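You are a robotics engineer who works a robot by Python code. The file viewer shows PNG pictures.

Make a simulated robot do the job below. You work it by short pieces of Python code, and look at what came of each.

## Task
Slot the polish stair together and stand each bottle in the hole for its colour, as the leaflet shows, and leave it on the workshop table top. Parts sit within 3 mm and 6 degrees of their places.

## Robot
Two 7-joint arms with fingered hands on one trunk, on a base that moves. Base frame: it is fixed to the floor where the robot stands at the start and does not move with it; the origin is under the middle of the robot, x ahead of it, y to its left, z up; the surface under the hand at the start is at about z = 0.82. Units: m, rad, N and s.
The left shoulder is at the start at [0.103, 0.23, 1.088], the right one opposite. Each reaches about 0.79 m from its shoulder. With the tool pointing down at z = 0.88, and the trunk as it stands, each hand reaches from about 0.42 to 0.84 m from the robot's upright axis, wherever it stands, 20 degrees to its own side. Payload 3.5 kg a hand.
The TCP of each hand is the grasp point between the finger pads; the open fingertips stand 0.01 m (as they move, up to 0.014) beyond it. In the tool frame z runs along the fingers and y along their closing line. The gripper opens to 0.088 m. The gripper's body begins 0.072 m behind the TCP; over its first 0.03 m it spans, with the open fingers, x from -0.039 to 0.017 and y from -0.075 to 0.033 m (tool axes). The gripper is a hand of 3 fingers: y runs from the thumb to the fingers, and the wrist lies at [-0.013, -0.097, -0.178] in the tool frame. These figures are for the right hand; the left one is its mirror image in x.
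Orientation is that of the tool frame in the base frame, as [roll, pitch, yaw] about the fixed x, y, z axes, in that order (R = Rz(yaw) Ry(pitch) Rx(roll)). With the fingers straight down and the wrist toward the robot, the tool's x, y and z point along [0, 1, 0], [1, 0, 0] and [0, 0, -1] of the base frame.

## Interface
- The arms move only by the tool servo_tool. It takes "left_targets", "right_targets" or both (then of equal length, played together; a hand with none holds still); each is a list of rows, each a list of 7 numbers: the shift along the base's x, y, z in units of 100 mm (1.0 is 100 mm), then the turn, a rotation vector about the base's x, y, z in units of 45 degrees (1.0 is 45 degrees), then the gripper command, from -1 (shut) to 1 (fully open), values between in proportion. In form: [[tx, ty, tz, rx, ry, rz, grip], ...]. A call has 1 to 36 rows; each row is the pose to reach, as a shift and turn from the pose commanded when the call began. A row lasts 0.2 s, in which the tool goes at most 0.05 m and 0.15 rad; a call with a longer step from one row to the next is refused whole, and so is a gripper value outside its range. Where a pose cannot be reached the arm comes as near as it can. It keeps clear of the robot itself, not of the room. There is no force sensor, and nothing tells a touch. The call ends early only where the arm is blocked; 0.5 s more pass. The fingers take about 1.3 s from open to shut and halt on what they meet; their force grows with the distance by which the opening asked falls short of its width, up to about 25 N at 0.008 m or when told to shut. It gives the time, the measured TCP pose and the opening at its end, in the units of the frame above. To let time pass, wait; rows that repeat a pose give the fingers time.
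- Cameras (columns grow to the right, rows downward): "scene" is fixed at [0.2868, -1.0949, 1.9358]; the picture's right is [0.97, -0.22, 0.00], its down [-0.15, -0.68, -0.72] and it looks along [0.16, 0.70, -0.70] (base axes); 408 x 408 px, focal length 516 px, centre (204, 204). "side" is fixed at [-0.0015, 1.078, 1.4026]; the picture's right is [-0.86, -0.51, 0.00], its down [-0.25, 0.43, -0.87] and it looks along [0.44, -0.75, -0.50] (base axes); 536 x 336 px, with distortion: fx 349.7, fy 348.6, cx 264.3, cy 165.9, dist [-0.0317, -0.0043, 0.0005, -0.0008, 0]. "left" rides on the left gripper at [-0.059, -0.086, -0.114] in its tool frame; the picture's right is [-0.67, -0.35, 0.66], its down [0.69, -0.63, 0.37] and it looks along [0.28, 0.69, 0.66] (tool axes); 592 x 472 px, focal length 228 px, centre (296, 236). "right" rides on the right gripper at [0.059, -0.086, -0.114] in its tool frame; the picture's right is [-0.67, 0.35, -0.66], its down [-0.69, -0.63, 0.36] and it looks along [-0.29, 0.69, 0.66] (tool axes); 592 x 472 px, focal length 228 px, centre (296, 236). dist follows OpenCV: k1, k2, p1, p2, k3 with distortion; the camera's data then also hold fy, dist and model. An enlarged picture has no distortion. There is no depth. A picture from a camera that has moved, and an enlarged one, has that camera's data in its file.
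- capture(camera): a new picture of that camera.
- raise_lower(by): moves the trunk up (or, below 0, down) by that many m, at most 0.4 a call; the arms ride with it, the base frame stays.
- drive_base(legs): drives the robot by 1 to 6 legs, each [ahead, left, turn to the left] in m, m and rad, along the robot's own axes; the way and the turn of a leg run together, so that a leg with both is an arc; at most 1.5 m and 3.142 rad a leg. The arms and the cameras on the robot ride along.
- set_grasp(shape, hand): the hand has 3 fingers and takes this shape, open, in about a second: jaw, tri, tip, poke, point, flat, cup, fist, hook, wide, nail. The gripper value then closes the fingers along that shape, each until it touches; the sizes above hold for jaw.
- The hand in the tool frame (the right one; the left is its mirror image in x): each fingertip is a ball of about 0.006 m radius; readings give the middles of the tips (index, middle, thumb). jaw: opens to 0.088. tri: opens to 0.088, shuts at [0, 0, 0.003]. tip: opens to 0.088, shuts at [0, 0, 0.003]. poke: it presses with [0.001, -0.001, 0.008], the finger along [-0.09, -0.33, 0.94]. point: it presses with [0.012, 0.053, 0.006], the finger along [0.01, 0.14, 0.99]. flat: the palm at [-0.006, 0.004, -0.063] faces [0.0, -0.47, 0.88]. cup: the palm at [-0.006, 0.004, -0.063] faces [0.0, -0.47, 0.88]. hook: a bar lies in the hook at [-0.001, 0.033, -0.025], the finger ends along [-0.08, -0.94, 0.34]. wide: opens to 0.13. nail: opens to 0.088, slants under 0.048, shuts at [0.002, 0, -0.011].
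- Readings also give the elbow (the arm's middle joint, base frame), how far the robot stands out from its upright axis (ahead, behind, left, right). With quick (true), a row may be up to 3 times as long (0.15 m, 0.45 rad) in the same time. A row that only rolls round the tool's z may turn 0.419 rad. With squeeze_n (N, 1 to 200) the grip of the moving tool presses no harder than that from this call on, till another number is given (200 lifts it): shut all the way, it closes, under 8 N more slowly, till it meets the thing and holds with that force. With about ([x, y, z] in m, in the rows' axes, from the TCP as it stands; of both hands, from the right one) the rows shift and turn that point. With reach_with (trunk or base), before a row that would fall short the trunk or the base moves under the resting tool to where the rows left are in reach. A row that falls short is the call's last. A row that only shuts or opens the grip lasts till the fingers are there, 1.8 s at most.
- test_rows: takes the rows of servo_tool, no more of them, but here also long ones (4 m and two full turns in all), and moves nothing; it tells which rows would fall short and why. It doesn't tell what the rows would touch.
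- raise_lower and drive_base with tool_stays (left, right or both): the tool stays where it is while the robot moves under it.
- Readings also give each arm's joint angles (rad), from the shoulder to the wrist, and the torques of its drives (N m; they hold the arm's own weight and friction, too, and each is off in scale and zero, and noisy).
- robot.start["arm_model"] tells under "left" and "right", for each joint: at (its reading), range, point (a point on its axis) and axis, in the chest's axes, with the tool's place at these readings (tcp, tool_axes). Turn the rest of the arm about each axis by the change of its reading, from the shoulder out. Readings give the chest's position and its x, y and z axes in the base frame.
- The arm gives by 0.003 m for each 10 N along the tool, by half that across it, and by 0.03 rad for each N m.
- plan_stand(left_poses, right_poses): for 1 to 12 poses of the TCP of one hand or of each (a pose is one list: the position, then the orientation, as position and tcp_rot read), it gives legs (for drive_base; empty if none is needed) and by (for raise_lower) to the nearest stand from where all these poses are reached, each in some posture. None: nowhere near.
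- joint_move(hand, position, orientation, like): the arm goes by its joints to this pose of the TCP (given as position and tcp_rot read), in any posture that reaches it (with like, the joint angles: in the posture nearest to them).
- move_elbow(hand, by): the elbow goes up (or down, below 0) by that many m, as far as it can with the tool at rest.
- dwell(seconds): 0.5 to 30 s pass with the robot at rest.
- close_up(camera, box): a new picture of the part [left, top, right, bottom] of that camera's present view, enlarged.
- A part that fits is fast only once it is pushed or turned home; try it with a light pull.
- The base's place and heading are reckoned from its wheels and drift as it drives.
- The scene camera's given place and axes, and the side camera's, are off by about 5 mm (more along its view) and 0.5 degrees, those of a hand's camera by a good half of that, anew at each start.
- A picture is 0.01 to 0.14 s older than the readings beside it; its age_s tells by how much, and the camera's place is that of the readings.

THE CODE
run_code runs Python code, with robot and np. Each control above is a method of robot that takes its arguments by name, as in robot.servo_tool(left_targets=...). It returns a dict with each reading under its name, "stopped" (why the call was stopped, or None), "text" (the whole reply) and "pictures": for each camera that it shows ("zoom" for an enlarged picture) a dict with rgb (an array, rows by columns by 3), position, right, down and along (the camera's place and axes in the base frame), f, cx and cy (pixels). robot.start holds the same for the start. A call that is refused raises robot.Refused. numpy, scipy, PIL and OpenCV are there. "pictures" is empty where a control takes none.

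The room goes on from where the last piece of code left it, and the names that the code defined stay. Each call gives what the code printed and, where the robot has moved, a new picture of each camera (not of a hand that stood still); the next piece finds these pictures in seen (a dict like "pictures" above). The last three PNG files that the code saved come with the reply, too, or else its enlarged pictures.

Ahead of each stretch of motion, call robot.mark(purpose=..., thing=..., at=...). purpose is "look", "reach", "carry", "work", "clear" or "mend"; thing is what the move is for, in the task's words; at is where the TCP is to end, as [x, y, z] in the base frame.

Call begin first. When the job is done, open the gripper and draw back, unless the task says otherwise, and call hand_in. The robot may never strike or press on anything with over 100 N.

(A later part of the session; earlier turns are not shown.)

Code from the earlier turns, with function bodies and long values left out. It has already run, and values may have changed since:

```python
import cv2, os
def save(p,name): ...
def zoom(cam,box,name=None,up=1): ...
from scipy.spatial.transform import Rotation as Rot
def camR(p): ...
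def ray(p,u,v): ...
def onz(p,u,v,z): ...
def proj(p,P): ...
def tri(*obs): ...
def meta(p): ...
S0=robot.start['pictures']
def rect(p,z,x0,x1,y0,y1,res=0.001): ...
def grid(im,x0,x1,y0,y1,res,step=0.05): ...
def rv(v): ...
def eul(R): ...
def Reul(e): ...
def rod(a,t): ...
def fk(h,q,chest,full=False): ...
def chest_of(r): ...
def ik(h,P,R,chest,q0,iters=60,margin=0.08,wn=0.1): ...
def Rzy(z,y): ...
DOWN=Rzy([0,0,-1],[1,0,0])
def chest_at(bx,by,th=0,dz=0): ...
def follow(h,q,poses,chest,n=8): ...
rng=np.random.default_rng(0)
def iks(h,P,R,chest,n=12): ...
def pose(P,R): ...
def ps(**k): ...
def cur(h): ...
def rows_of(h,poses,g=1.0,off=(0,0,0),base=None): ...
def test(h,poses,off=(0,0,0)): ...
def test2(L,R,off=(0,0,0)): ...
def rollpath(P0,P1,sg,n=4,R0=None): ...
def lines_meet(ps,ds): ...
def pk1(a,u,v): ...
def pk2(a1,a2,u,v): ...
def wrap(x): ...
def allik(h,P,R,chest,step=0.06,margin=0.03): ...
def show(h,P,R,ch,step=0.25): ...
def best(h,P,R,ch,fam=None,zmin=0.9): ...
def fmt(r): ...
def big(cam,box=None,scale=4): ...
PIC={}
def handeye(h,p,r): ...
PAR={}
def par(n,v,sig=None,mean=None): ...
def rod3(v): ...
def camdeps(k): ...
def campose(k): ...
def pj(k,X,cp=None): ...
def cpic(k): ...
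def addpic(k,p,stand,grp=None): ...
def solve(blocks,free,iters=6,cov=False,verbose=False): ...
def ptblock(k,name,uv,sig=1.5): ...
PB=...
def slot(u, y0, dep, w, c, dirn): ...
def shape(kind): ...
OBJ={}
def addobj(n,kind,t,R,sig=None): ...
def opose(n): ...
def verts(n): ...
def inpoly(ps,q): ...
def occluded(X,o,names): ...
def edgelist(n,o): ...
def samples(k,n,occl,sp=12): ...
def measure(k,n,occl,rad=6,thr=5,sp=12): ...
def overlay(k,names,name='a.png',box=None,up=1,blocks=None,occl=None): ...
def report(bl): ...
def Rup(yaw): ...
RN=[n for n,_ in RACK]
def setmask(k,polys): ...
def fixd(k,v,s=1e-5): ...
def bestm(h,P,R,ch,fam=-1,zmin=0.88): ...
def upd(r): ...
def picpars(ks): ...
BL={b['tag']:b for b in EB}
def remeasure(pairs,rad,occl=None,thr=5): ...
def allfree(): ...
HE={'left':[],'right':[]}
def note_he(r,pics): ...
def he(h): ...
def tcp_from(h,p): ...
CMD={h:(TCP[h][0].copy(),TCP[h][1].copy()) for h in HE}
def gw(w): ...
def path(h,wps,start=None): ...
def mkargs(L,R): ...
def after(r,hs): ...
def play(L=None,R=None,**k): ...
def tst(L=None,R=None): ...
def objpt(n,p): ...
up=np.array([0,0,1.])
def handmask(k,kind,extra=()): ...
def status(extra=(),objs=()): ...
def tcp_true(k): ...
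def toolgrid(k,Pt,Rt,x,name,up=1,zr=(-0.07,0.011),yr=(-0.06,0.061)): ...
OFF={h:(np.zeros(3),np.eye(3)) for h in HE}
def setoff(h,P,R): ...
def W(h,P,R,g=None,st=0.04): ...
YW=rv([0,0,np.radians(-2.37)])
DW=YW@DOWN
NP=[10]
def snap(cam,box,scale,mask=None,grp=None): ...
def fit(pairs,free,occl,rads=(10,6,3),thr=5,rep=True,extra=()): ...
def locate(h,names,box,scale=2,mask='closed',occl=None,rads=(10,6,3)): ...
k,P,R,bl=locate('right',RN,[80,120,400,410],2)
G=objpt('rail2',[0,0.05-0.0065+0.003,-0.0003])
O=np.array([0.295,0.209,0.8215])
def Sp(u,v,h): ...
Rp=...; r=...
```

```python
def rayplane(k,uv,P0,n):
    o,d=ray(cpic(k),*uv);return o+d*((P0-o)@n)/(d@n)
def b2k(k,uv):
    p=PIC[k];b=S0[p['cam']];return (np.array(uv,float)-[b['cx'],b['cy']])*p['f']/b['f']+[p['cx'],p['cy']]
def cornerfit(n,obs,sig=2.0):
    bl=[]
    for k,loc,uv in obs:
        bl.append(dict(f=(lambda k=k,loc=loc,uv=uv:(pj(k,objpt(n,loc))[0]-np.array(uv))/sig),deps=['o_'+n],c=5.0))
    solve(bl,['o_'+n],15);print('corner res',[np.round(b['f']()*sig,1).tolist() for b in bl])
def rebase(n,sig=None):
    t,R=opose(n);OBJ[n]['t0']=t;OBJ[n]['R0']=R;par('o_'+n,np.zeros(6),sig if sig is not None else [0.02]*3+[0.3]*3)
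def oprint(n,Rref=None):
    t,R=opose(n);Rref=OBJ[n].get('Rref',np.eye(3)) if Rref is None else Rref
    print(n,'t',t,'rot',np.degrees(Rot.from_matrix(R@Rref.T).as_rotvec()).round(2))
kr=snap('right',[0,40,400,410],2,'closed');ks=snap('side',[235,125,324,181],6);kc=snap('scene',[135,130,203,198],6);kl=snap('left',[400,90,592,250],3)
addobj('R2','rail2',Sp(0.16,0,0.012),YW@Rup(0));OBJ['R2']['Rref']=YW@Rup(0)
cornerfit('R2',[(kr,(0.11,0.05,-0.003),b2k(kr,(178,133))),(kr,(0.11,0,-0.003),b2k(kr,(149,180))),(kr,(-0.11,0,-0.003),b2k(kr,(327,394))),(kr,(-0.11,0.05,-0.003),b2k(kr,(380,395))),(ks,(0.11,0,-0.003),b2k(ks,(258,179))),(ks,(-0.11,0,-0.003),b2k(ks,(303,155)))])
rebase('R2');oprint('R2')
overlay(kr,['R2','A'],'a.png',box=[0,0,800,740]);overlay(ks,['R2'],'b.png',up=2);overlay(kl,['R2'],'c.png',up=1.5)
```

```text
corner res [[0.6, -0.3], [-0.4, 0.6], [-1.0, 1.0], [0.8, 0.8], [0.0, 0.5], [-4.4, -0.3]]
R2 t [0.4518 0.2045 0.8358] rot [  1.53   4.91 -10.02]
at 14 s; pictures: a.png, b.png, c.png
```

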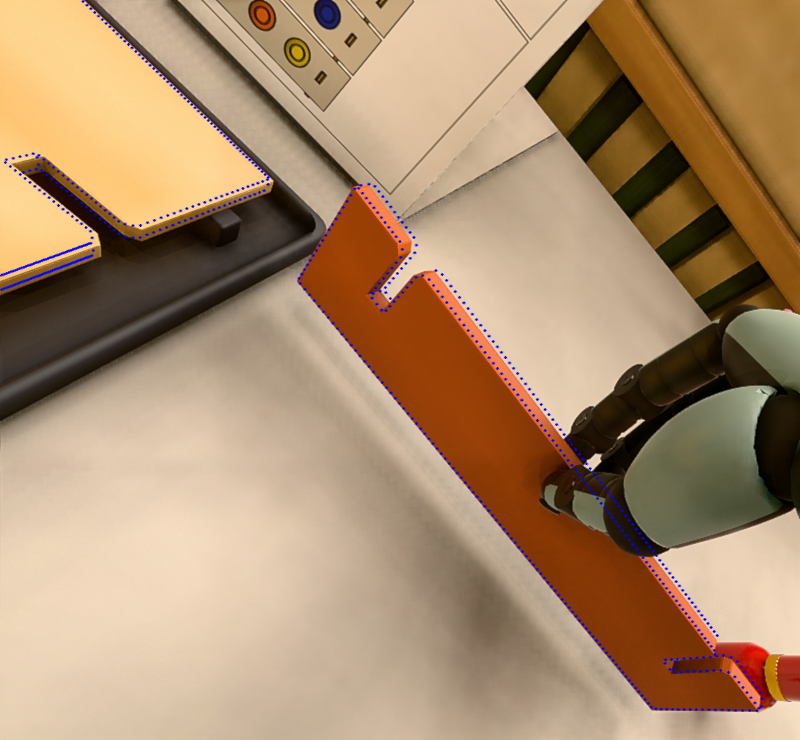

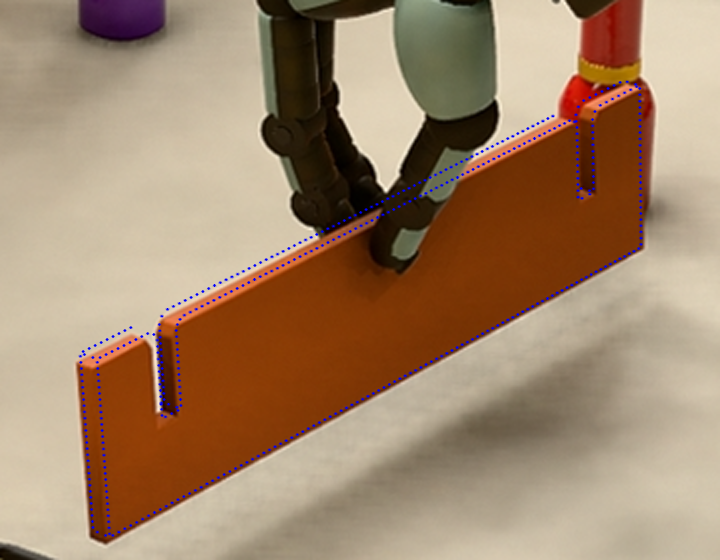

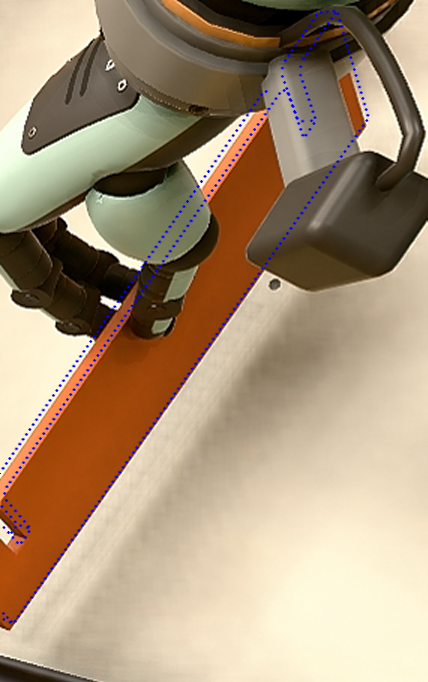

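```python
bl,C=fit([(kr,'A')],['pic_'+kr],['A'],(10,6,3));print(PAR['pic_'+kr]*1000)
bl,C=fit([(kr,'R2'),(kr,'A'),(ks,'R2'),(kc,'R2'),(kl,'R2')],['o_R2','pic_'+kr,'pic_'+kl],['R2','A'],(10,7,4,3))
oprint('R2');print(C,PAR['pic_'+kr]*1000,PAR['pic_'+kl]*1000)
def inhand(n,k):
    P,R=tcp_true(k);t,Ro=opose(n);return R.T@(t-P),R.T@Ro
ih=inhand('R2',kr);print(ih[0]*1000,np.degrees(Rot.from_matrix(ih[1]@(DOWN.T@Rup(0)).T).as_rotvec()))
overlay(kr,['R2','A'],'a.png',box=[0,0,800,740]);overlay(ks,['R2'],'b.png',up=2);overlay(kc,['R2'],'c.png',up=2)
```

```text
('ri12', 'A') 78 / 78 med 0.16 inl 0.99 | 
[-0.6738  0.8829  0.2743  0.4383  0.1015  0.6563]
('ri12', 'R2') 135 / 136 med 0.28 inl 1.00 | ('ri12', 'A') 78 / 78 med 0.20 inl 1.00 | ('si13', 'R2') 102 / 112 med 0.17 inl 0.97 | ('sc14', 'R2') 82 / 95 med 0.35 inl 0.73 | ('le15', 'R2') 78 / 106 med 0.30 inl 0.87 | 
R2 t [0.4511 0.2062 0.8354] rot [  0.84   4.5  -10.58]
{'o_R2': array([0.0001, 0.0001, 0.0001, 0.0012, 0.0021, 0.0008]), 'pic_ri12': array([0.0002, 0.0003, 0.0002, 0.0012, 0.0015, 0.0007]), 'pic_le15': array([0.0007, 0.0008, 0.0008, 0.0014, 0.0015, 0.0013])} [-0.8181  0.9025  0.5292 -0.0817  0.1269  0.1134] [-0.0487  0.0093  0.0447  0.1656  0.925   0.4153]
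[ 1.1991 -5.445  45.4336] [ 4.4397  0.867  10.6303]
at 14 s; pictures: a.png, b.png, c.png
```

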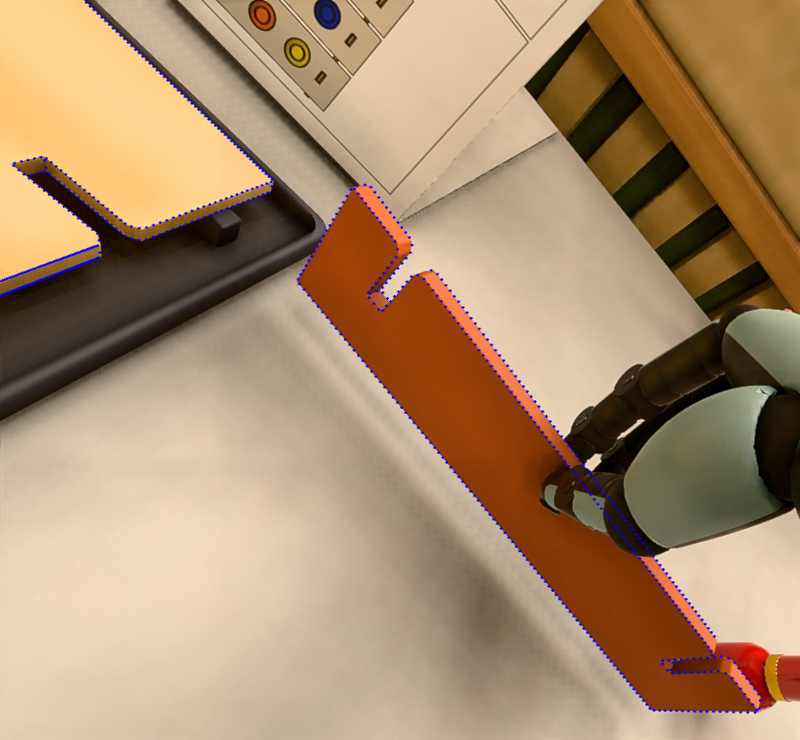

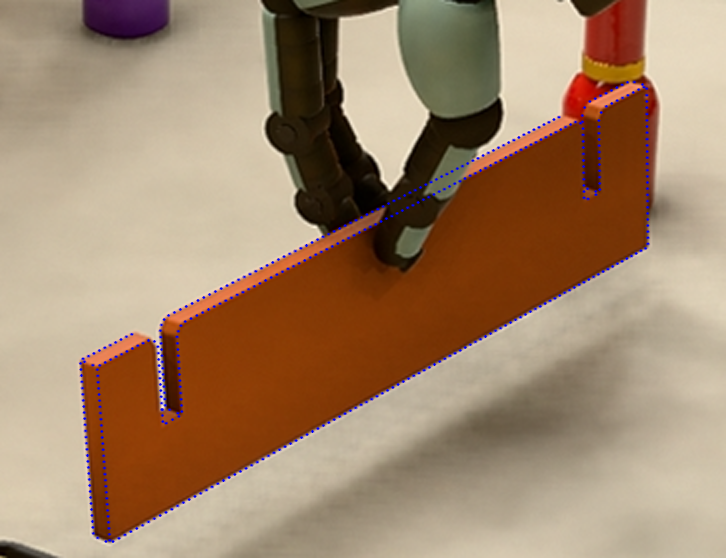

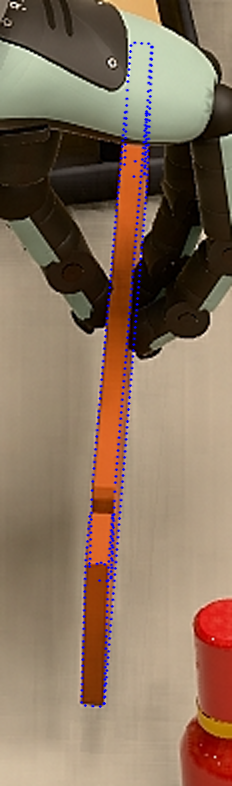

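```python
P,R=tcp_true(kr);setoff('right',P,R)
Rp=path('right',[(CMD['right'][0]-0.004*up,CMD['right'][1],-1,0.0014)])
r=play(R=Rp,squeeze_n=4);print(r['right_fingertips'])
def track(n,h,ih,stat,box,others=(),scale=2,rads=(14,10,6,3),mask='closed',occl=None,freeo=()):
    k=snap(h,box,scale,mask)
    if stat: fit([(k,s) for s in stat],['pic_'+k],occl or stat,(10,6,3),rep=False)
    P,R=tcp_true(k);OBJ[n]['t0']=P+R@ih[0];OBJ[n]['R0']=R@ih[1];par('o_'+n,np.zeros(6),[0.02]*3+[0.3]*3)
    ks=[snap(*o) for o in others]
    bl,C=fit([(k,s) for s in stat]+[(kk,n) for kk in [k]+ks],['o_'+n,'pic_'+k]+['pic_'+kk for kk in ks if 'pic_'+kk in PAR],occl or [n]+list(stat),rads)
    oprint(n);ih=inhand(n,k);print('inhand',(ih[0]*1000).round(1),'pic',(PAR['pic_'+k]*1000).round(1))
    return k,ks,ih
def ihrot(ih,ref): return np.degrees(Rot.from_matrix(ih[1]@ref.T).as_rotvec()).round(2)
kr,ks_,ih=track('R2','right',ih,['A'],[0,40,400,410],[('side',[235,125,324,181],6),('scene',[135,130,203,198],6)])
print(ihrot(ih,DOWN.T@Rup(0)))
overlay(kr,['R2','A'],'a.png',box=[0,0,800,740]);overlay(ks_[0],['R2'],'b.png',up=2);overlay(ks_[1],['R2'],'c.png',up=2)
```

```text
off right [-0.8 -1.1  0.7] [-0.1   0.17  0.09]
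right tcp [0.4564 0.2047 0.8789] err mm [0.6 0.8 1.3] deg [-0.16  0.05  0.02] open 0.0026 q [ 1.7   0.16 -1.09  1.13  1.29 -1.82  1.87]
t 14.7 chest [-0.1043, 0.0871, 1.0668] right joints allow a turn about the tool's z of: [0.524, -1.745]
[[0.0051, 0.0057, 0.0033], [-0.0086, 0.0058, 0.0041], [-0.0018, -0.0097, 0.0018]]
('ri16', 'A') 78 / 78 med 0.18 inl 0.99 | ('ri16', 'R2') 29 / 135 med 1.23 inl 0.45 | ('si17', 'R2') 34 / 110 med 1.25 inl 0.47 | ('sc18', 'R2') 27 / 95 med 1.27 inl 0.48 | 
R2 t [0.4511 0.2063 0.8332] rot [  0.76   4.21 -10.18]
inhand [ 0.8 -4.3 45.2] pic [-0.9  0.8 -0.5 -0.2  0.5  0.7]
[ 4.18  0.79 10.21]
at 15 s; pictures: scene, side, a.png, b.png, c.png
```

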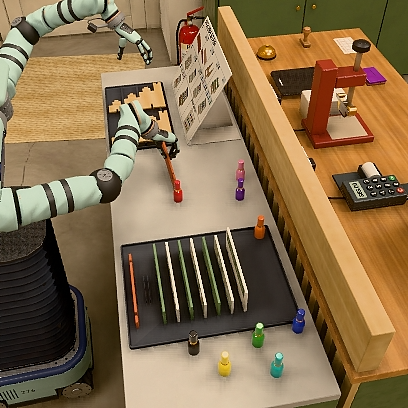

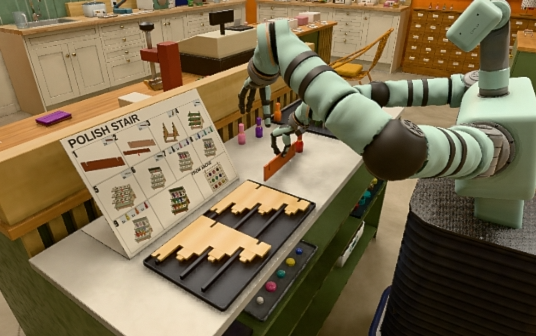

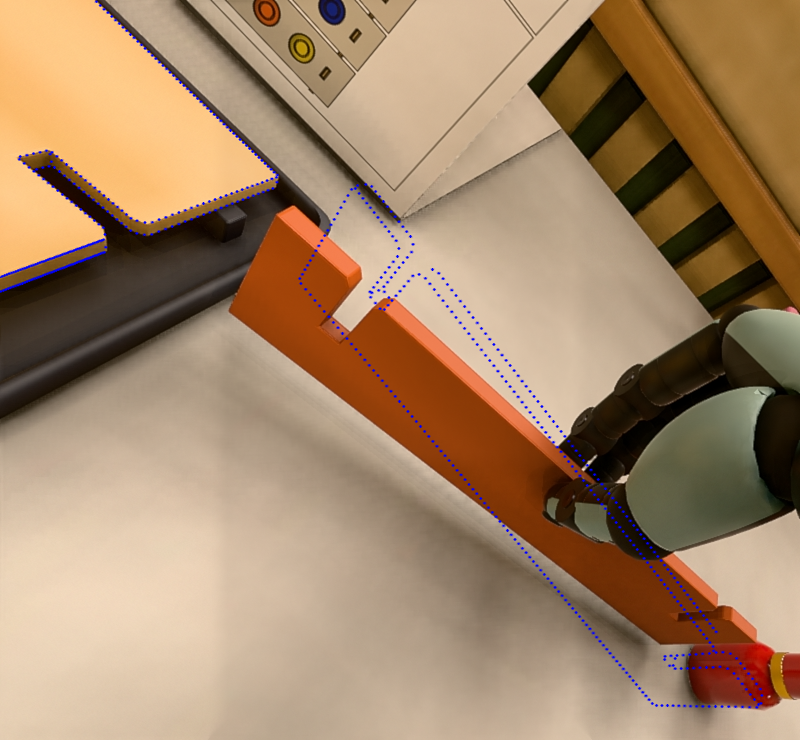

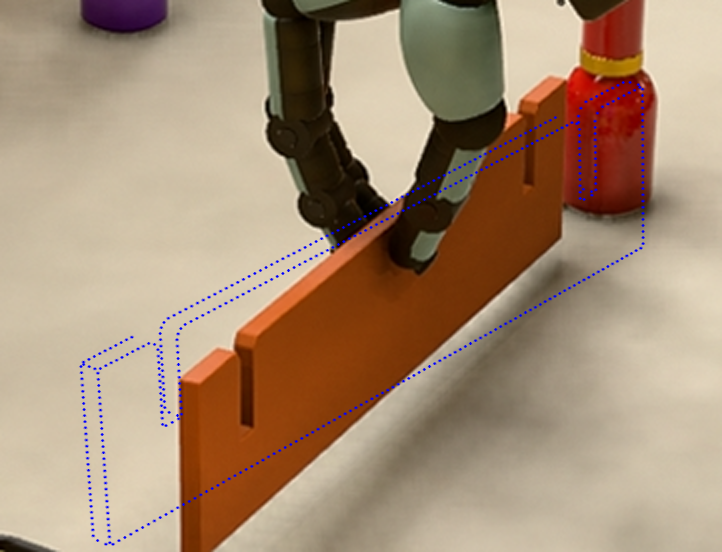

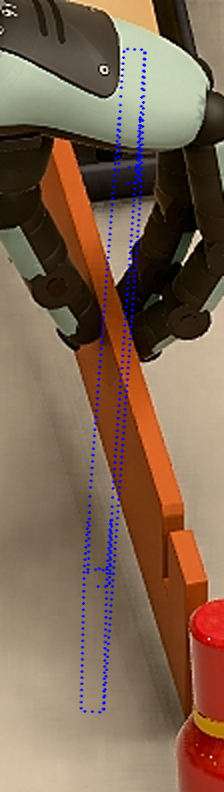

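```python
def edt(k):
    p=PIC[k]
    if 'dt' not in p:
        im=cv2.GaussianBlur(p['rgb'],(0,0),1.0);e=cv2.Canny(im,25,60,L2gradient=True);p['dt']=cv2.distanceTransform(255-e,cv2.DIST_L2,3)
    return p['dt']
def coarse(n,ks,piv,rot=(0.2,0.2,0.3),tr=0.004,N=1500,occl=None):
    t0,R0=opose(n);data=[]
    for k in ks:
        cp=campose(k);V=verts(n);Xs=[]
        for a,b,sil,*_ in edgelist(n,cp[0]):
            if not sil: continue
            m=max(1,int(np.linalg.norm(V[a]-V[b])/0.004));Xs.append(V[a]+(V[b]-V[a])*((np.arange(m)+0.5)/m)[:,None])
        X=np.vstack(Xs);X=X[~occluded(X,cp[0],occl or [n])];data.append((k,cp,X,edt(k)))
    def score(x,cap):
        s=0
        for k,cp,X,dt in data:
            uv=pj(k,(X-piv)@rod3(x[3:]).T+piv+x[:3],cp).astype(int);ok=(uv[:,0]>=0)&(uv[:,1]>=0)&(uv[:,0]<dt.shape[1])&(uv[:,1]<dt.shape[0])
            d=np.full(len(X),cap*0.8);d[ok]=np.minimum(dt[uv[ok,1],uv[ok,0]],cap)
            if PIC[k].get('mask') is not None: d[np.where(ok)[0][PIC[k]['mask'][uv[ok,1],uv[ok,0]]>0]]=cap*0.6
            s+=d.mean()/cap
        return s/len(data)
    sg=np.r_[np.ones(3)*tr,rot];pop=rng.uniform(-1,1,(N,6))*sg;pop[0]=0
    for cap,keep,sc in((20,60,0.25),(12,30,0.12),(7,15,0.06),(4,8,0.03),(3,1,0)):
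        s=np.array([score(x,cap) for x in pop]);top=pop[np.argsort(s)[:keep]]
        pop=np.vstack([top,np.repeat(top,600//keep,0)+rng.normal(size=(600//keep*keep,6))*sg*sc])
    x=top[0];OBJ[n]['t0']=rod3(x[3:])@(t0-piv)+piv+x[:3];OBJ[n]['R0']=rod3(x[3:])@R0;par('o_'+n,np.zeros(6),[0.02]*3+[0.3]*3);print('coarse',(x[:3]*1000).round(1),np.degrees(x[3:]).round(1),round(s.min(),2))
P,R=tcp_true(kr)
coarse('R2',[kr]+ks_,P,(0.12,0.12,0.35))
bl,C=fit([(kr,'A')]+[(k,'R2') for k in [kr]+ks_],['o_R2','pic_'+kr],['R2','A'],(6,4,3));oprint('R2');ih=inhand('R2',kr);print(ih[0]*1000,ihrot(ih,DOWN.T@Rup(0)))
overlay(kr,['R2','A'],'a.png',box=[0,0,800,740]);overlay(ks_[0],['R2'],'b.png',up=2);overlay(ks_[1],['R2'],'c.png',up=2)
r=robot.capture(camera='right');print(r.keys(),r['text'])
```

```text
coarse [-2.3 -0.8  0.1] [ 2.5 -3.1 14.1] 0.35
('ri16', 'A') 78 / 78 med 0.12 inl 0.99 | ('ri16', 'R2') 127 / 129 med 0.26 inl 0.98 | ('si17', 'R2') 81 / 88 med 0.32 inl 0.98 | ('sc18', 'R2') 72 / 91 med 0.24 inl 0.92 | 
R2 t [0.4511 0.2065 0.8327] rot [3.17 1.84 4.16]
[ 0.9808 -4.5435 45.7925] [ 1.87  3.35 -4.05]
dict_keys(['stopped', 'text', 'taken', 'pictures']) taken
at 15 s; pictures: a.png, b.png, c.png
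```

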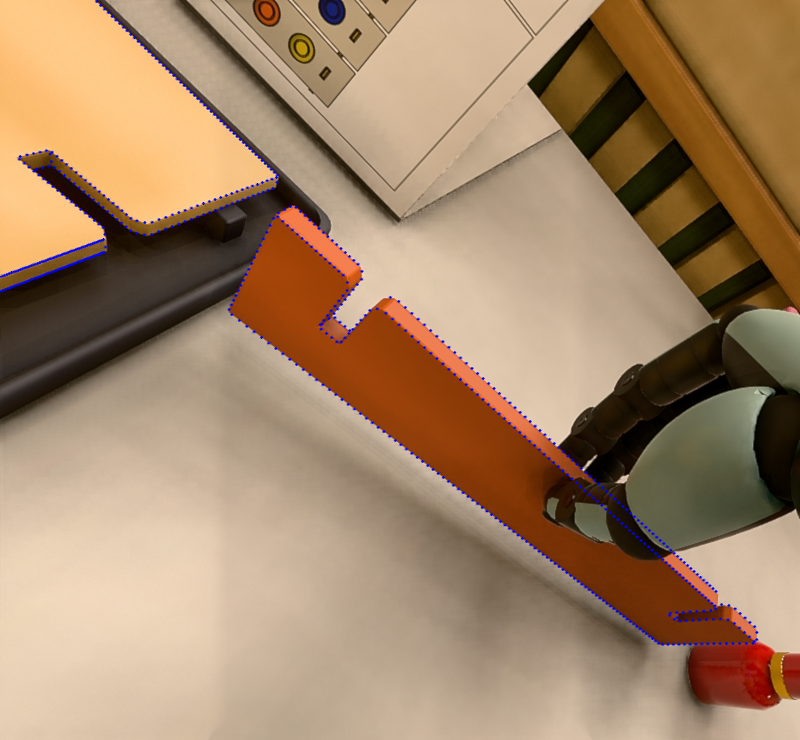

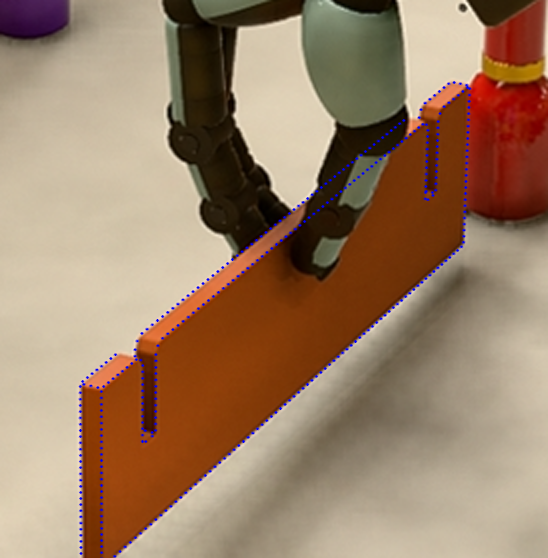

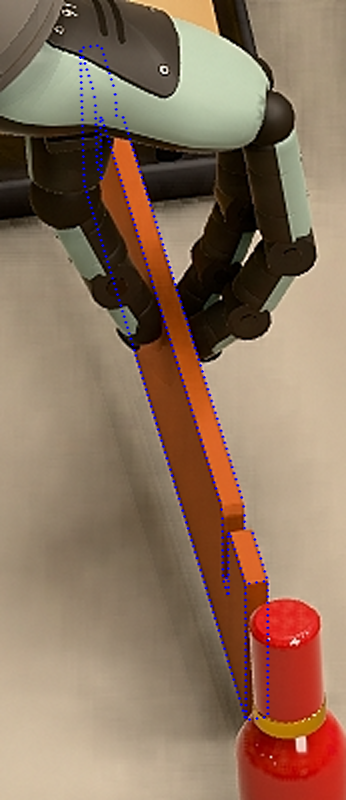

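```python
def objcmd(h,n,t,R,g=None,st=0.01):
    to,Ro=opose(n);D=R@Ro.T;return (np.array(t,float)+D@(CMD[h][0]-to),D@CMD[h][1],g,st)
O=np.array([0.295,0.209,0.821]);RU=YW@Rup(0)
Rp=path('right',[objcmd('right','R2',Sp(0.16,0,0.006),RU,-1,0.004),objcmd('right','R2',Sp(0.16,0,-0.0008),RU,-1,0.002)])
r=play(R=Rp);print(r['right_fingertips'])
def track(n,h,ih,stat,box,others=(),scale=2,rads=(6,4,3),mask='closed',occl=None,co=(0.1,0.1,0.1),ctr=0.003):
    k=snap(h,box,scale,mask)
    if stat: fit([(k,s) for s in stat],['pic_'+k],occl or stat,(10,6,3),rep=False)
    P,R=tcp_true(k);OBJ[n]['t0']=P+R@ih[0];OBJ[n]['R0']=R@ih[1];par('o_'+n,np.zeros(6),[0.02]*3+[0.3]*3)
    ks=[snap(*o) for o in others]
    if co: coarse(n,[k]+ks,P,co,ctr,800,occl)
    bl,C=fit([(k,s) for s in stat]+[(kk,n) for kk in [k]+ks],['o_'+n,'pic_'+k]+['pic_'+kk for kk in ks if 'pic_'+kk in PAR],occl or [n]+list(stat),rads)
    oprint(n);ih=inhand(n,k);print('inhand',(ih[0]*1000).round(1),'pic',(PAR['pic_'+k]*1000).round(1))
    return k,ks,ih
kr,ks_,ih=track('R2','right',ih,['A'],[0,40,400,410],[('side',[235,130,324,186],6),('scene',[135,133,203,201],6)])
print(ihrot(ih,DOWN.T@Rup(0)))
overlay(kr,['R2','A'],'a.png',box=[0,0,800,740]);overlay(ks_[0],['R2'],'b.png',up=2);overlay(ks_[1],['R2'],'c.png',up=2)
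```

```text
right tcp [0.4591 0.2031 0.8661] err mm [1.1 1.1 0.8] deg [0.21 0.06 0.09] open 0.0024 q [ 1.71  0.11 -1.13  1.06  1.26 -1.87  1.94]
t 16.7 chest [-0.1046, 0.0872, 1.0668] right joints allow a turn about the tool's z of: [0.524, -1.745]
[[0.0046, 0.0068, 0.0036], [-0.0091, 0.0055, 0.004], [-0.0002, -0.0088, 0.0036]]
coarse [-0.2  0.   0.1] [-0.5 -2.7 -2.6] 0.18
('ri19', 'A') 56 / 56 med 0.16 inl 0.98 | ('ri19', 'R2') 127 / 127 med 0.27 inl 0.98 | ('si20', 'R2') 92 / 97 med 0.21 inl 0.97 | ('sc21', 'R2') 85 / 90 med 0.28 inl 0.98 | 
R2 t [0.4567 0.203  0.8206] rot [-0.16 -2.23 -2.68]
inhand [ 1.  -2.9 46.3] pic [-1.1  1.1  0.8 -0.6 -0.   1.2]
[-0.28  2.91 -1.29]
at 17 s; pictures: scene, right, side, a.png, b.png, c.png
```

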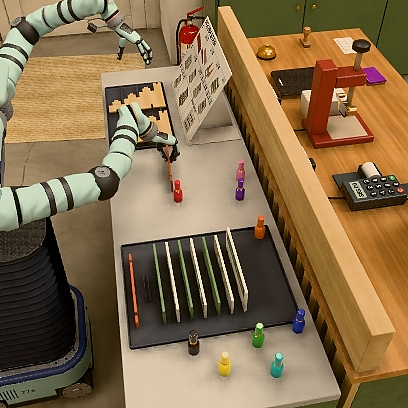

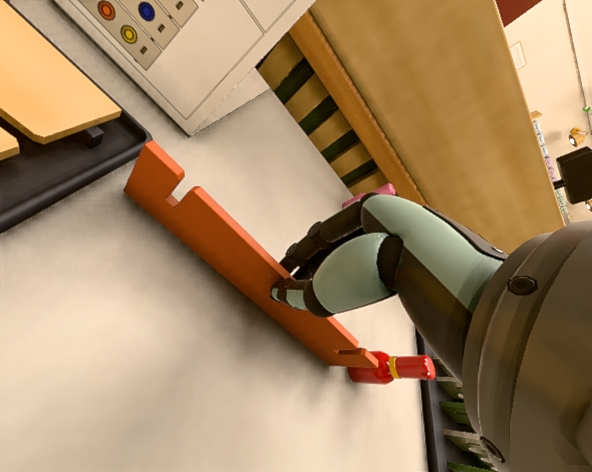

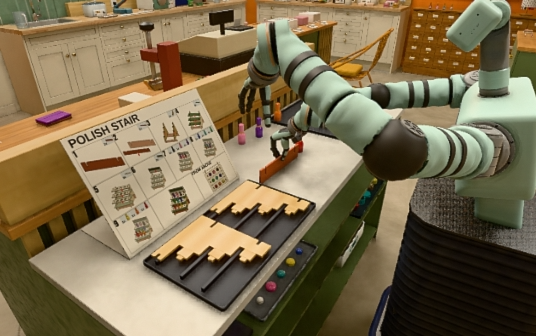

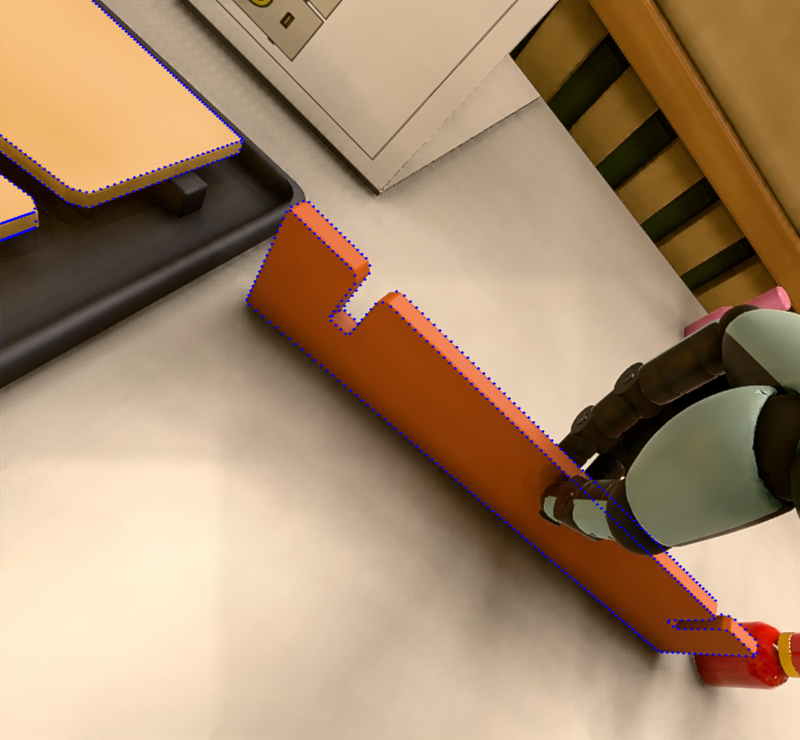

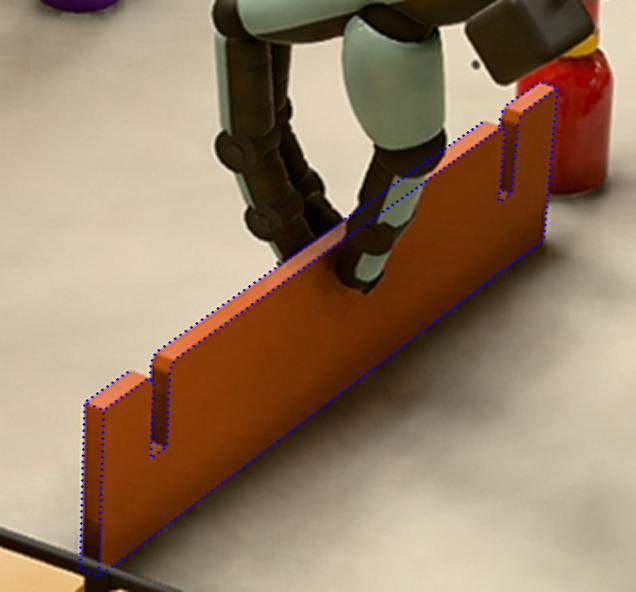

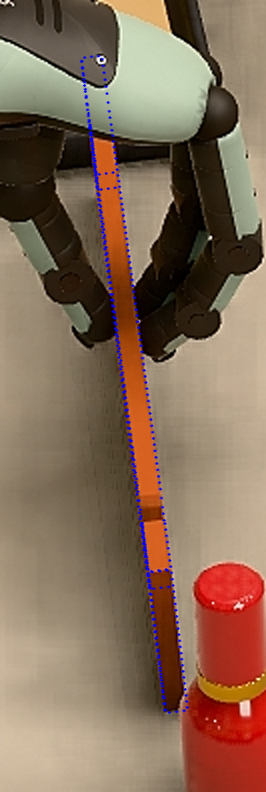

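```python
w=objcmd('right','R2',Sp(0.161,0,-0.0014),RU,-1,0.0015)
r=play(R=path('right',[w])+[(w[0],w[1],-1)])
robot.mark(purpose='clear',thing='tall rail',at=[float(x) for x in w[0]+0.03*up])
Rp=[(w[0],w[1],gw(0.007)),(w[0],w[1],gw(0.011)),(w[0],w[1],gw(0.016)),(w[0]+0.008*up,w[1],gw(0.018)),(w[0]+0.025*up,w[1],gw(0.018))]
r=play(R=Rp)
kr=snap('right',[0,40,400,410],2,'closed');ks=snap('side',[235,130,324,186],6);kc=snap('scene',[135,133,203,201],6)
OBJ['R2']['t0']=Sp(0.161,0,-0.0005);OBJ['R2']['R0']=RU;par('o_R2',np.zeros(6),[0.02]*3+[0.3]*3)
fit([(kr,'A')],['pic_'+kr],['A'],(10,6,3),rep=False)
coarse('R2',[kr,ks,kc],Sp(0.161,0,0),(0.01,0.01,0.1),0.003,600)
bl,C=fit([(kr,'A')]+[(k,'R2') for k in (kr,ks,kc)],['o_R2','pic_'+kr],['R2','A'],(6,4,3));oprint('R2')
overlay(kr,['R2','A'],'a.png',box=[0,0,800,740]);overlay(ks,['R2'],'b.png',up=2);overlay(kc,['R2'],'c.png',up=2)
```

```text
right tcp [0.4603 0.2026 0.866 ] err mm [1.4 1.4 1.9] deg [-0.21 -0.18  0.16] open 0.0024 q [ 1.71  0.12 -1.11  1.05  1.28 -1.84  1.86]
t 17.6 chest [-0.1047, 0.0873, 1.0668] right joints allow a turn about the tool's z of: [0.524, -1.571]
right tcp [0.4596 0.2012 0.892 ] err mm [ 0.7 -0.   2.8] deg [-0.31 -0.13  0.16] open 0.0194 q [ 1.74  0.14 -1.08  1.07  1.32 -1.9   1.87]
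t 20.1 chest [-0.1043, 0.0872, 1.0668] right joints allow a turn about the tool's z of: [0.524, -1.745]
coarse [ 0.7 -0.2 -0.2] [ 0.1 -0.6 -2.7] 0.12
('ri22', 'A') 66 / 66 med 0.14 inl 0.98 | ('ri22', 'R2') 129 / 129 med 0.24 inl 0.99 | ('si23', 'R2') 98 / 101 med 0.30 inl 0.99 | ('sc24', 'R2') 92 / 95 med 0.33 inl 0.87 | 
R2 t [0.4563 0.2019 0.8206] rot [-0.   -0.24 -2.73]
at 20 s; pictures: scene, right, side, a.png, b.png, c.png
```

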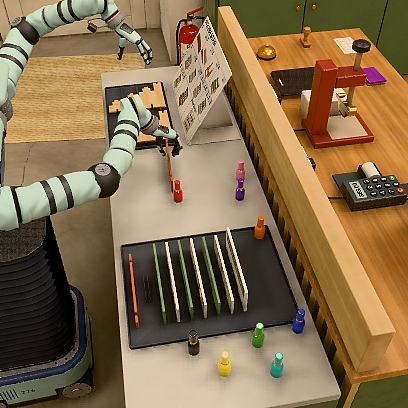

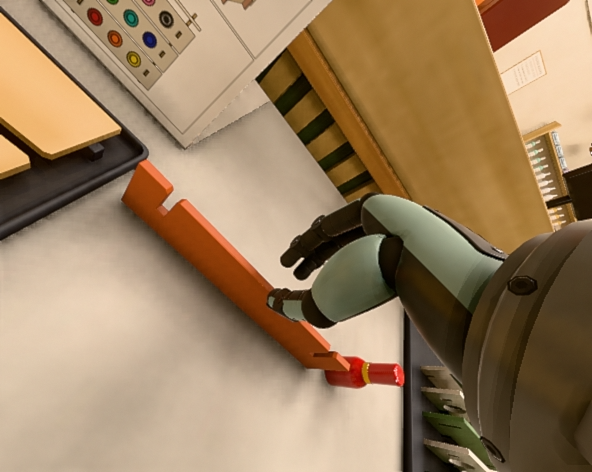

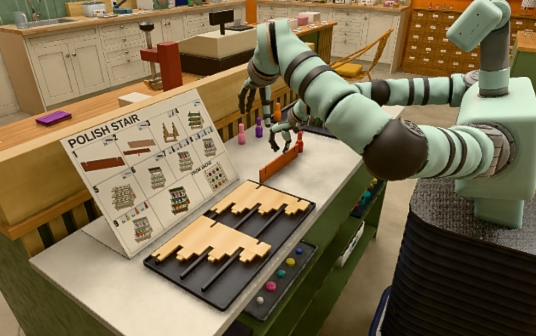

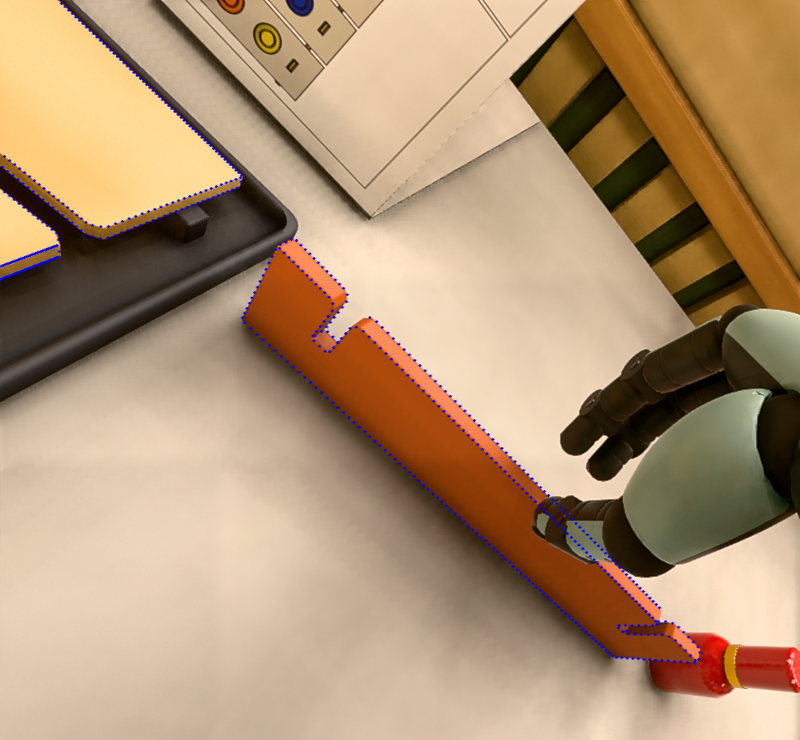

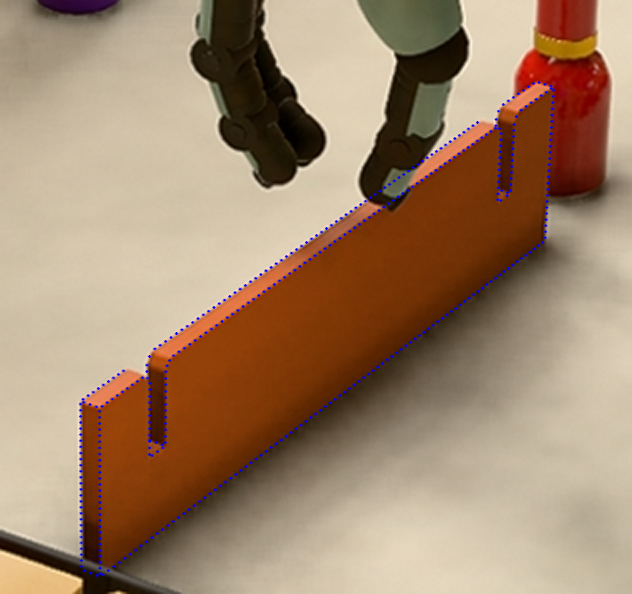

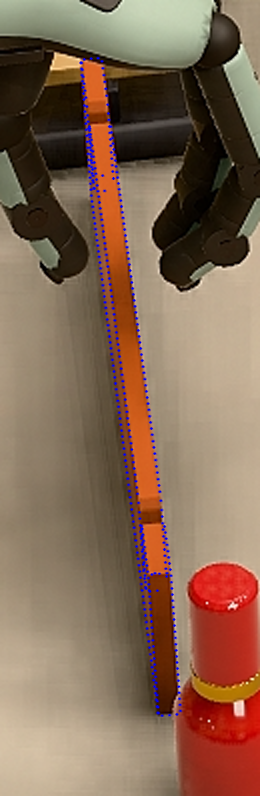

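```python
rebase('R2',[0.02,0.02,0.02,0.0005,0.0005,0.1]);OBJ['R2']['R0']=rv([0,0,np.radians(-5.1)])@Rup(0)
for k in (kr,ks,kc): remeasure([(k,'R2')],3,['R2','A'])
remeasure([(kr,'A')],3,['R2','A'])
C=solve(list(BL.values())+PB,allfree(),3,cov=True);status(['pic_'+kr],['rail1','R2'])
RN.remove('rail2')
OFF['right']=(np.array([-0.0002,0.0015,-0.0016]),rv(np.radians([0,0.1,0.1])))
G=objpt('rail1',[0,0.028-0.006+0.003,0])
robot.mark(purpose='reach',thing='low rail',at=[float(x) for x in G])
g=gw(0.018);P0=CMD['right'][0]
Rp=path('right',[(P0+[-0.02,-0.01,0.05],DW,g,0.03),W('right',[0.37,0.05,0.985],DW,g,0.045),W('right',[0.29,-0.21,0.96],DW,g,0.045),W('right',G+0.06*up,DW,g,0.03),W('right',G+0.024*up,DW,g,0.018)])
print(len(Rp),tst(None,Rp));r=play(R=Rp)
k,P,R,bl=locate('right',RN,[80,100,400,400],2);setoff('right',P,R);print((P-G)*1000)
```

```text
cam_scene [ 0.33 -4.51  2.36 -6.23 -6.15  3.01  0.08] +- [2.14 1.74 1.45 0.94 1.28 1.48 0.49]
cam_side [-2.19 -1.47  0.18 -0.54  0.66  0.48  0.02] +- [2.11 1.73 1.37 1.07 1.43 1.25 0.48]
cam_left [ 1.87 -0.1   1.72 -5.97 -0.32  6.25 -0.2 ] +- [1.28 1.25 1.38 1.71 1.68 1.66 0.47]
cam_right [-2.09  0.44 -1.87  1.4   7.28 -2.63  0.02] +- [1.26 1.22 1.3  1.69 1.52 1.55 0.46]
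pic_ri22 [-0.62  0.07  0.19  0.75  1.53  0.23] +- [0.73 0.66 0.65 1.5  1.58 1.24]
rail1 [ 0.2793 -0.2666  0.825 ] [-0.02  0.05 -2.4 ] [1.2 1.2 1.2 2.  2.2 1.5]
R2 [0.4563 0.2018 0.8204] [-0.   -0.01 -2.79] [1.2 1.1 1.3 0.5 0.5 1.6]
18 every row is in reach
right tcp [ 0.2803 -0.2649  0.875 ] err mm [1.2 0.3 2.6] deg [-0.12  0.05 -0.02] open 0.0193 q [ 0.54  2.05 -0.55  2.4   1.24 -0.85  1.48]
t 24.1 chest [-0.1055, 0.0834, 1.0663] right joints allow a turn about the tool's z of: [1.047, -0.175]
('ri25', 'rail1') 98 / 107 med 0.25 inl 1.00 | ('ri25', 'g1') 63 / 68 med 0.16 inl 1.00 | ('ri25', 'w1') 44 / 44 med 0.35 inl 1.00 | ('ri25', 'g2') 34 / 34 med 0.09 inl 1.00 | ('ri25', 'w2') 40 / 40 med 0.45 inl 0.93 | ('ri25', 'g3') 34 / 34 med 0.16 inl 1.00 | ('ri25', 'w3') 36 / 36 med 0.48 inl 1.00 | ('ri25', 'sign') 23 / 23 med 0.60 inl 1.00 | 
ri25 true tcp [ 0.2796 -0.2647  0.875 ] rot vs cmd [-0.11  0.11 -0.02] pic [-0.6  0.2  0.1  0.   1.1  0.1] +- [0.1 0.3 0.2 1.1 0.7 0.9]
off right [-0.5 -0.5 -2.6] [-0.11  0.12 -0.02]
[ 0.3033  1.9501 25.0032]
at 24 s; pictures: scene, right, side, 202_zoom.png, 203_zoom.png, 204_zoom.png
```

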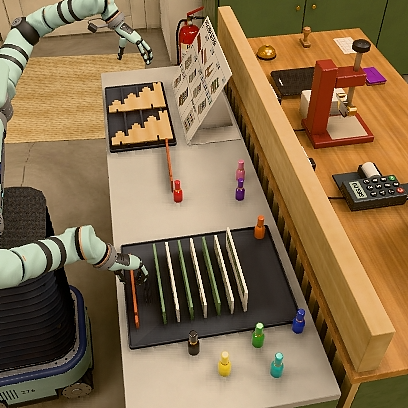

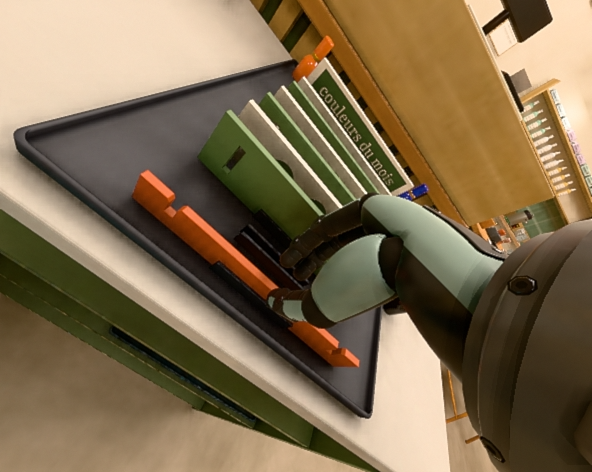

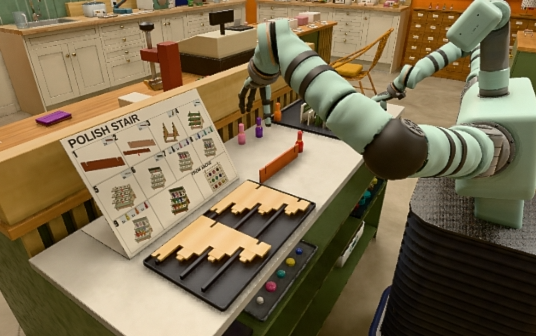

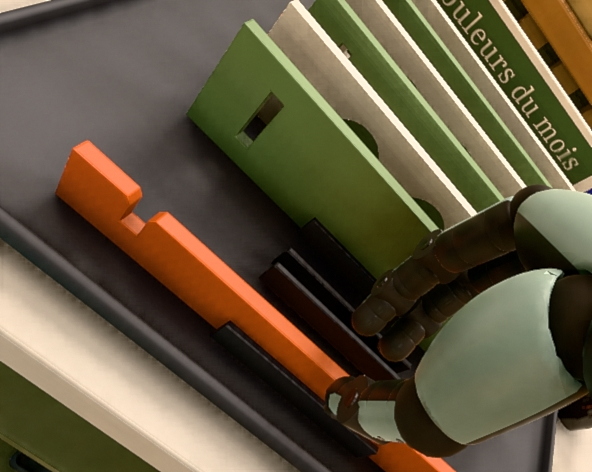

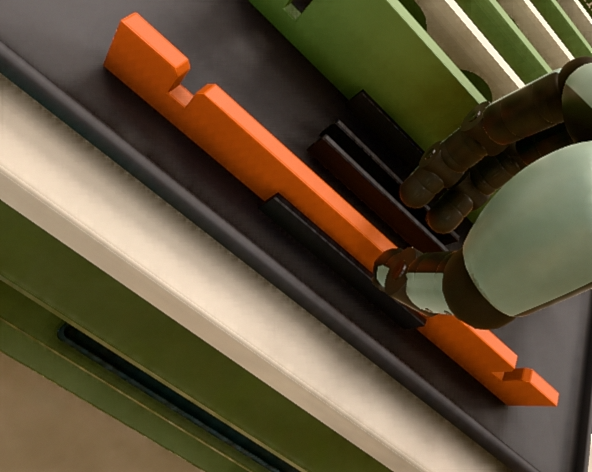

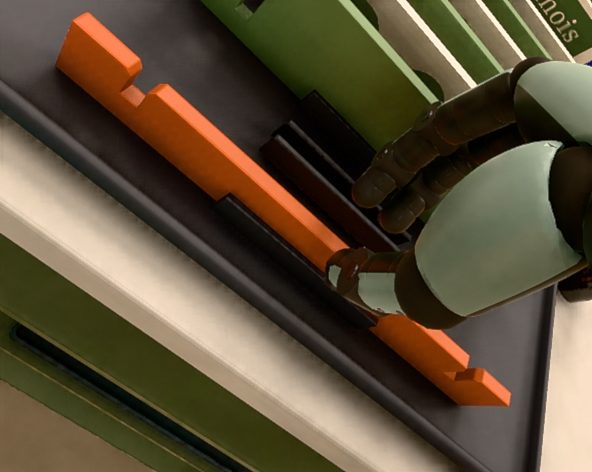

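```python
def stair_from_R2():
    global O,YS,RU,DS
    t,R=opose('R2');n=R[:,2];yaw=np.arctan2(n[1],n[0]);YS=rv([0,0,yaw]);O=t-YS@np.array([0.16,0,0]);RU=YS@Rup(0);DS=YS@DOWN;print('O',O,np.degrees(yaw))
def Sp(u,v,h): return O+YS@np.array([u,v,h])
stair_from_R2()
Rp=path('right',[W('right',G+0.008*up,DW,gw(0.016),0.009),W('right',G,DW,gw(0.014),0.004),W('right',G,DW,-1)])
r=play(R=Rp,squeeze_n=9);print(r['right_fingertips'])
if r['right_opening']>0.0015:
    T=Sp(0.03,0,0.025)
    robot.mark(purpose='carry',thing='low rail',at=[float(x) for x in T])
    Rp=path('right',[W('right',G+0.022*up,DW,-1,0.008),W('right',G+0.06*up+[0,0.02,0],DW,-1,0.022),W('right',[0.29,-0.04,0.925],DW,-1,0.04),W('right',T+0.06*up+[-0.005,-0.03,0],DS,-1,0.04),W('right',T+0.03*up,DS,-1,0.02),W('right',T+0.012*up,DS,-1,0.009)])
    print(len(Rp),tst(None,Rp));r=play(R=Rp);print(r['right_fingertips'])
    RN.remove('rail1')
    addobj('R1','rail1',Sp(0.03,0,0.012),RU);OBJ['R1']['Rref']=RU;OBJ['R2']['Rref']=RU
    ih=(np.array([0,0,0.025]),DOWN.T@Rup(0))
    kr,ks_,ih=track('R1','right',ih,['R2','A'],[0,40,400,410],[('side',[275,150,364,206],6),('scene',[100,145,168,213],6)],co=(0.12,0.1,0.2),occl=['R1','R2','A'])
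    print(ihrot(ih,DOWN.T@Rup(0)))
    overlay(kr,['R1','R2','A'],'a.png',box=[0,0,800,740]);overlay(ks_[0],['R1','R2'],'b.png',up=2);overlay(ks_[1],['R1'],'c.png',up=2)
```

```text
O [0.2969 0.2162 0.8204] -5.162206629887754
right tcp [ 0.2803 -0.2675  0.8489] err mm [ 1.5 -0.4  1.5] deg [-0.06  0.17 -0.2 ] open 0.0049 q [ 0.5   1.98 -0.58  2.39  1.12 -0.86  1.53]
t 26.3 chest [-0.1051, 0.0835, 1.0662] right joints allow a turn about the tool's z of: [1.047, -0.349]
[[0.0045, 0.0069, 0.0038], [-0.0105, 0.0083, 0.0035], [0.0, -0.0073, 0.0019]]
22 every row is in reach
right tcp [0.3267 0.2126 0.8553] err mm [ 0.4 -0.4  0.4] deg [-0.26  0.29  0.1 ] open 0.0036 q [ 1.66  0.18 -1.22  1.61  1.55 -2.24  2.53]
t 31.2 chest [-0.103, 0.0862, 1.0656] right joints allow a turn about the tool's z of: [0.349, -2.967]
[[0.0046, 0.0056, 0.0028], [-0.0101, 0.007, 0.0025], [0.0, -0.0073, 0.0019]]
coarse [-1.9  0.7  1.3] [ 1.3  1.7 -0.4] 0.28
('ri26', 'R2') 74 / 74 med 0.13 inl 0.96 | ('ri26', 'A') 127 / 127 med 0.25 inl 0.99 | ('ri26', 'R1') 112 / 112 med 0.45 inl 1.00 | ('si27', 'R1') 73 / 82 med 0.26 inl 0.95 | ('sc28', 'R1') 68 / 81 med 0.54 inl 0.72 | 
R1 t [0.3242 0.2151 0.8324] rot [ 1.02  1.31 -0.25]
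inhand [ 0.8 -2.3 23.7] pic [-0.1  1.4  0.9  0.2  1.6  1.2]
[1.14 1.06 0.44]
at 31 s; pictures: scene, right, side, a.png, b.png, c.png
```

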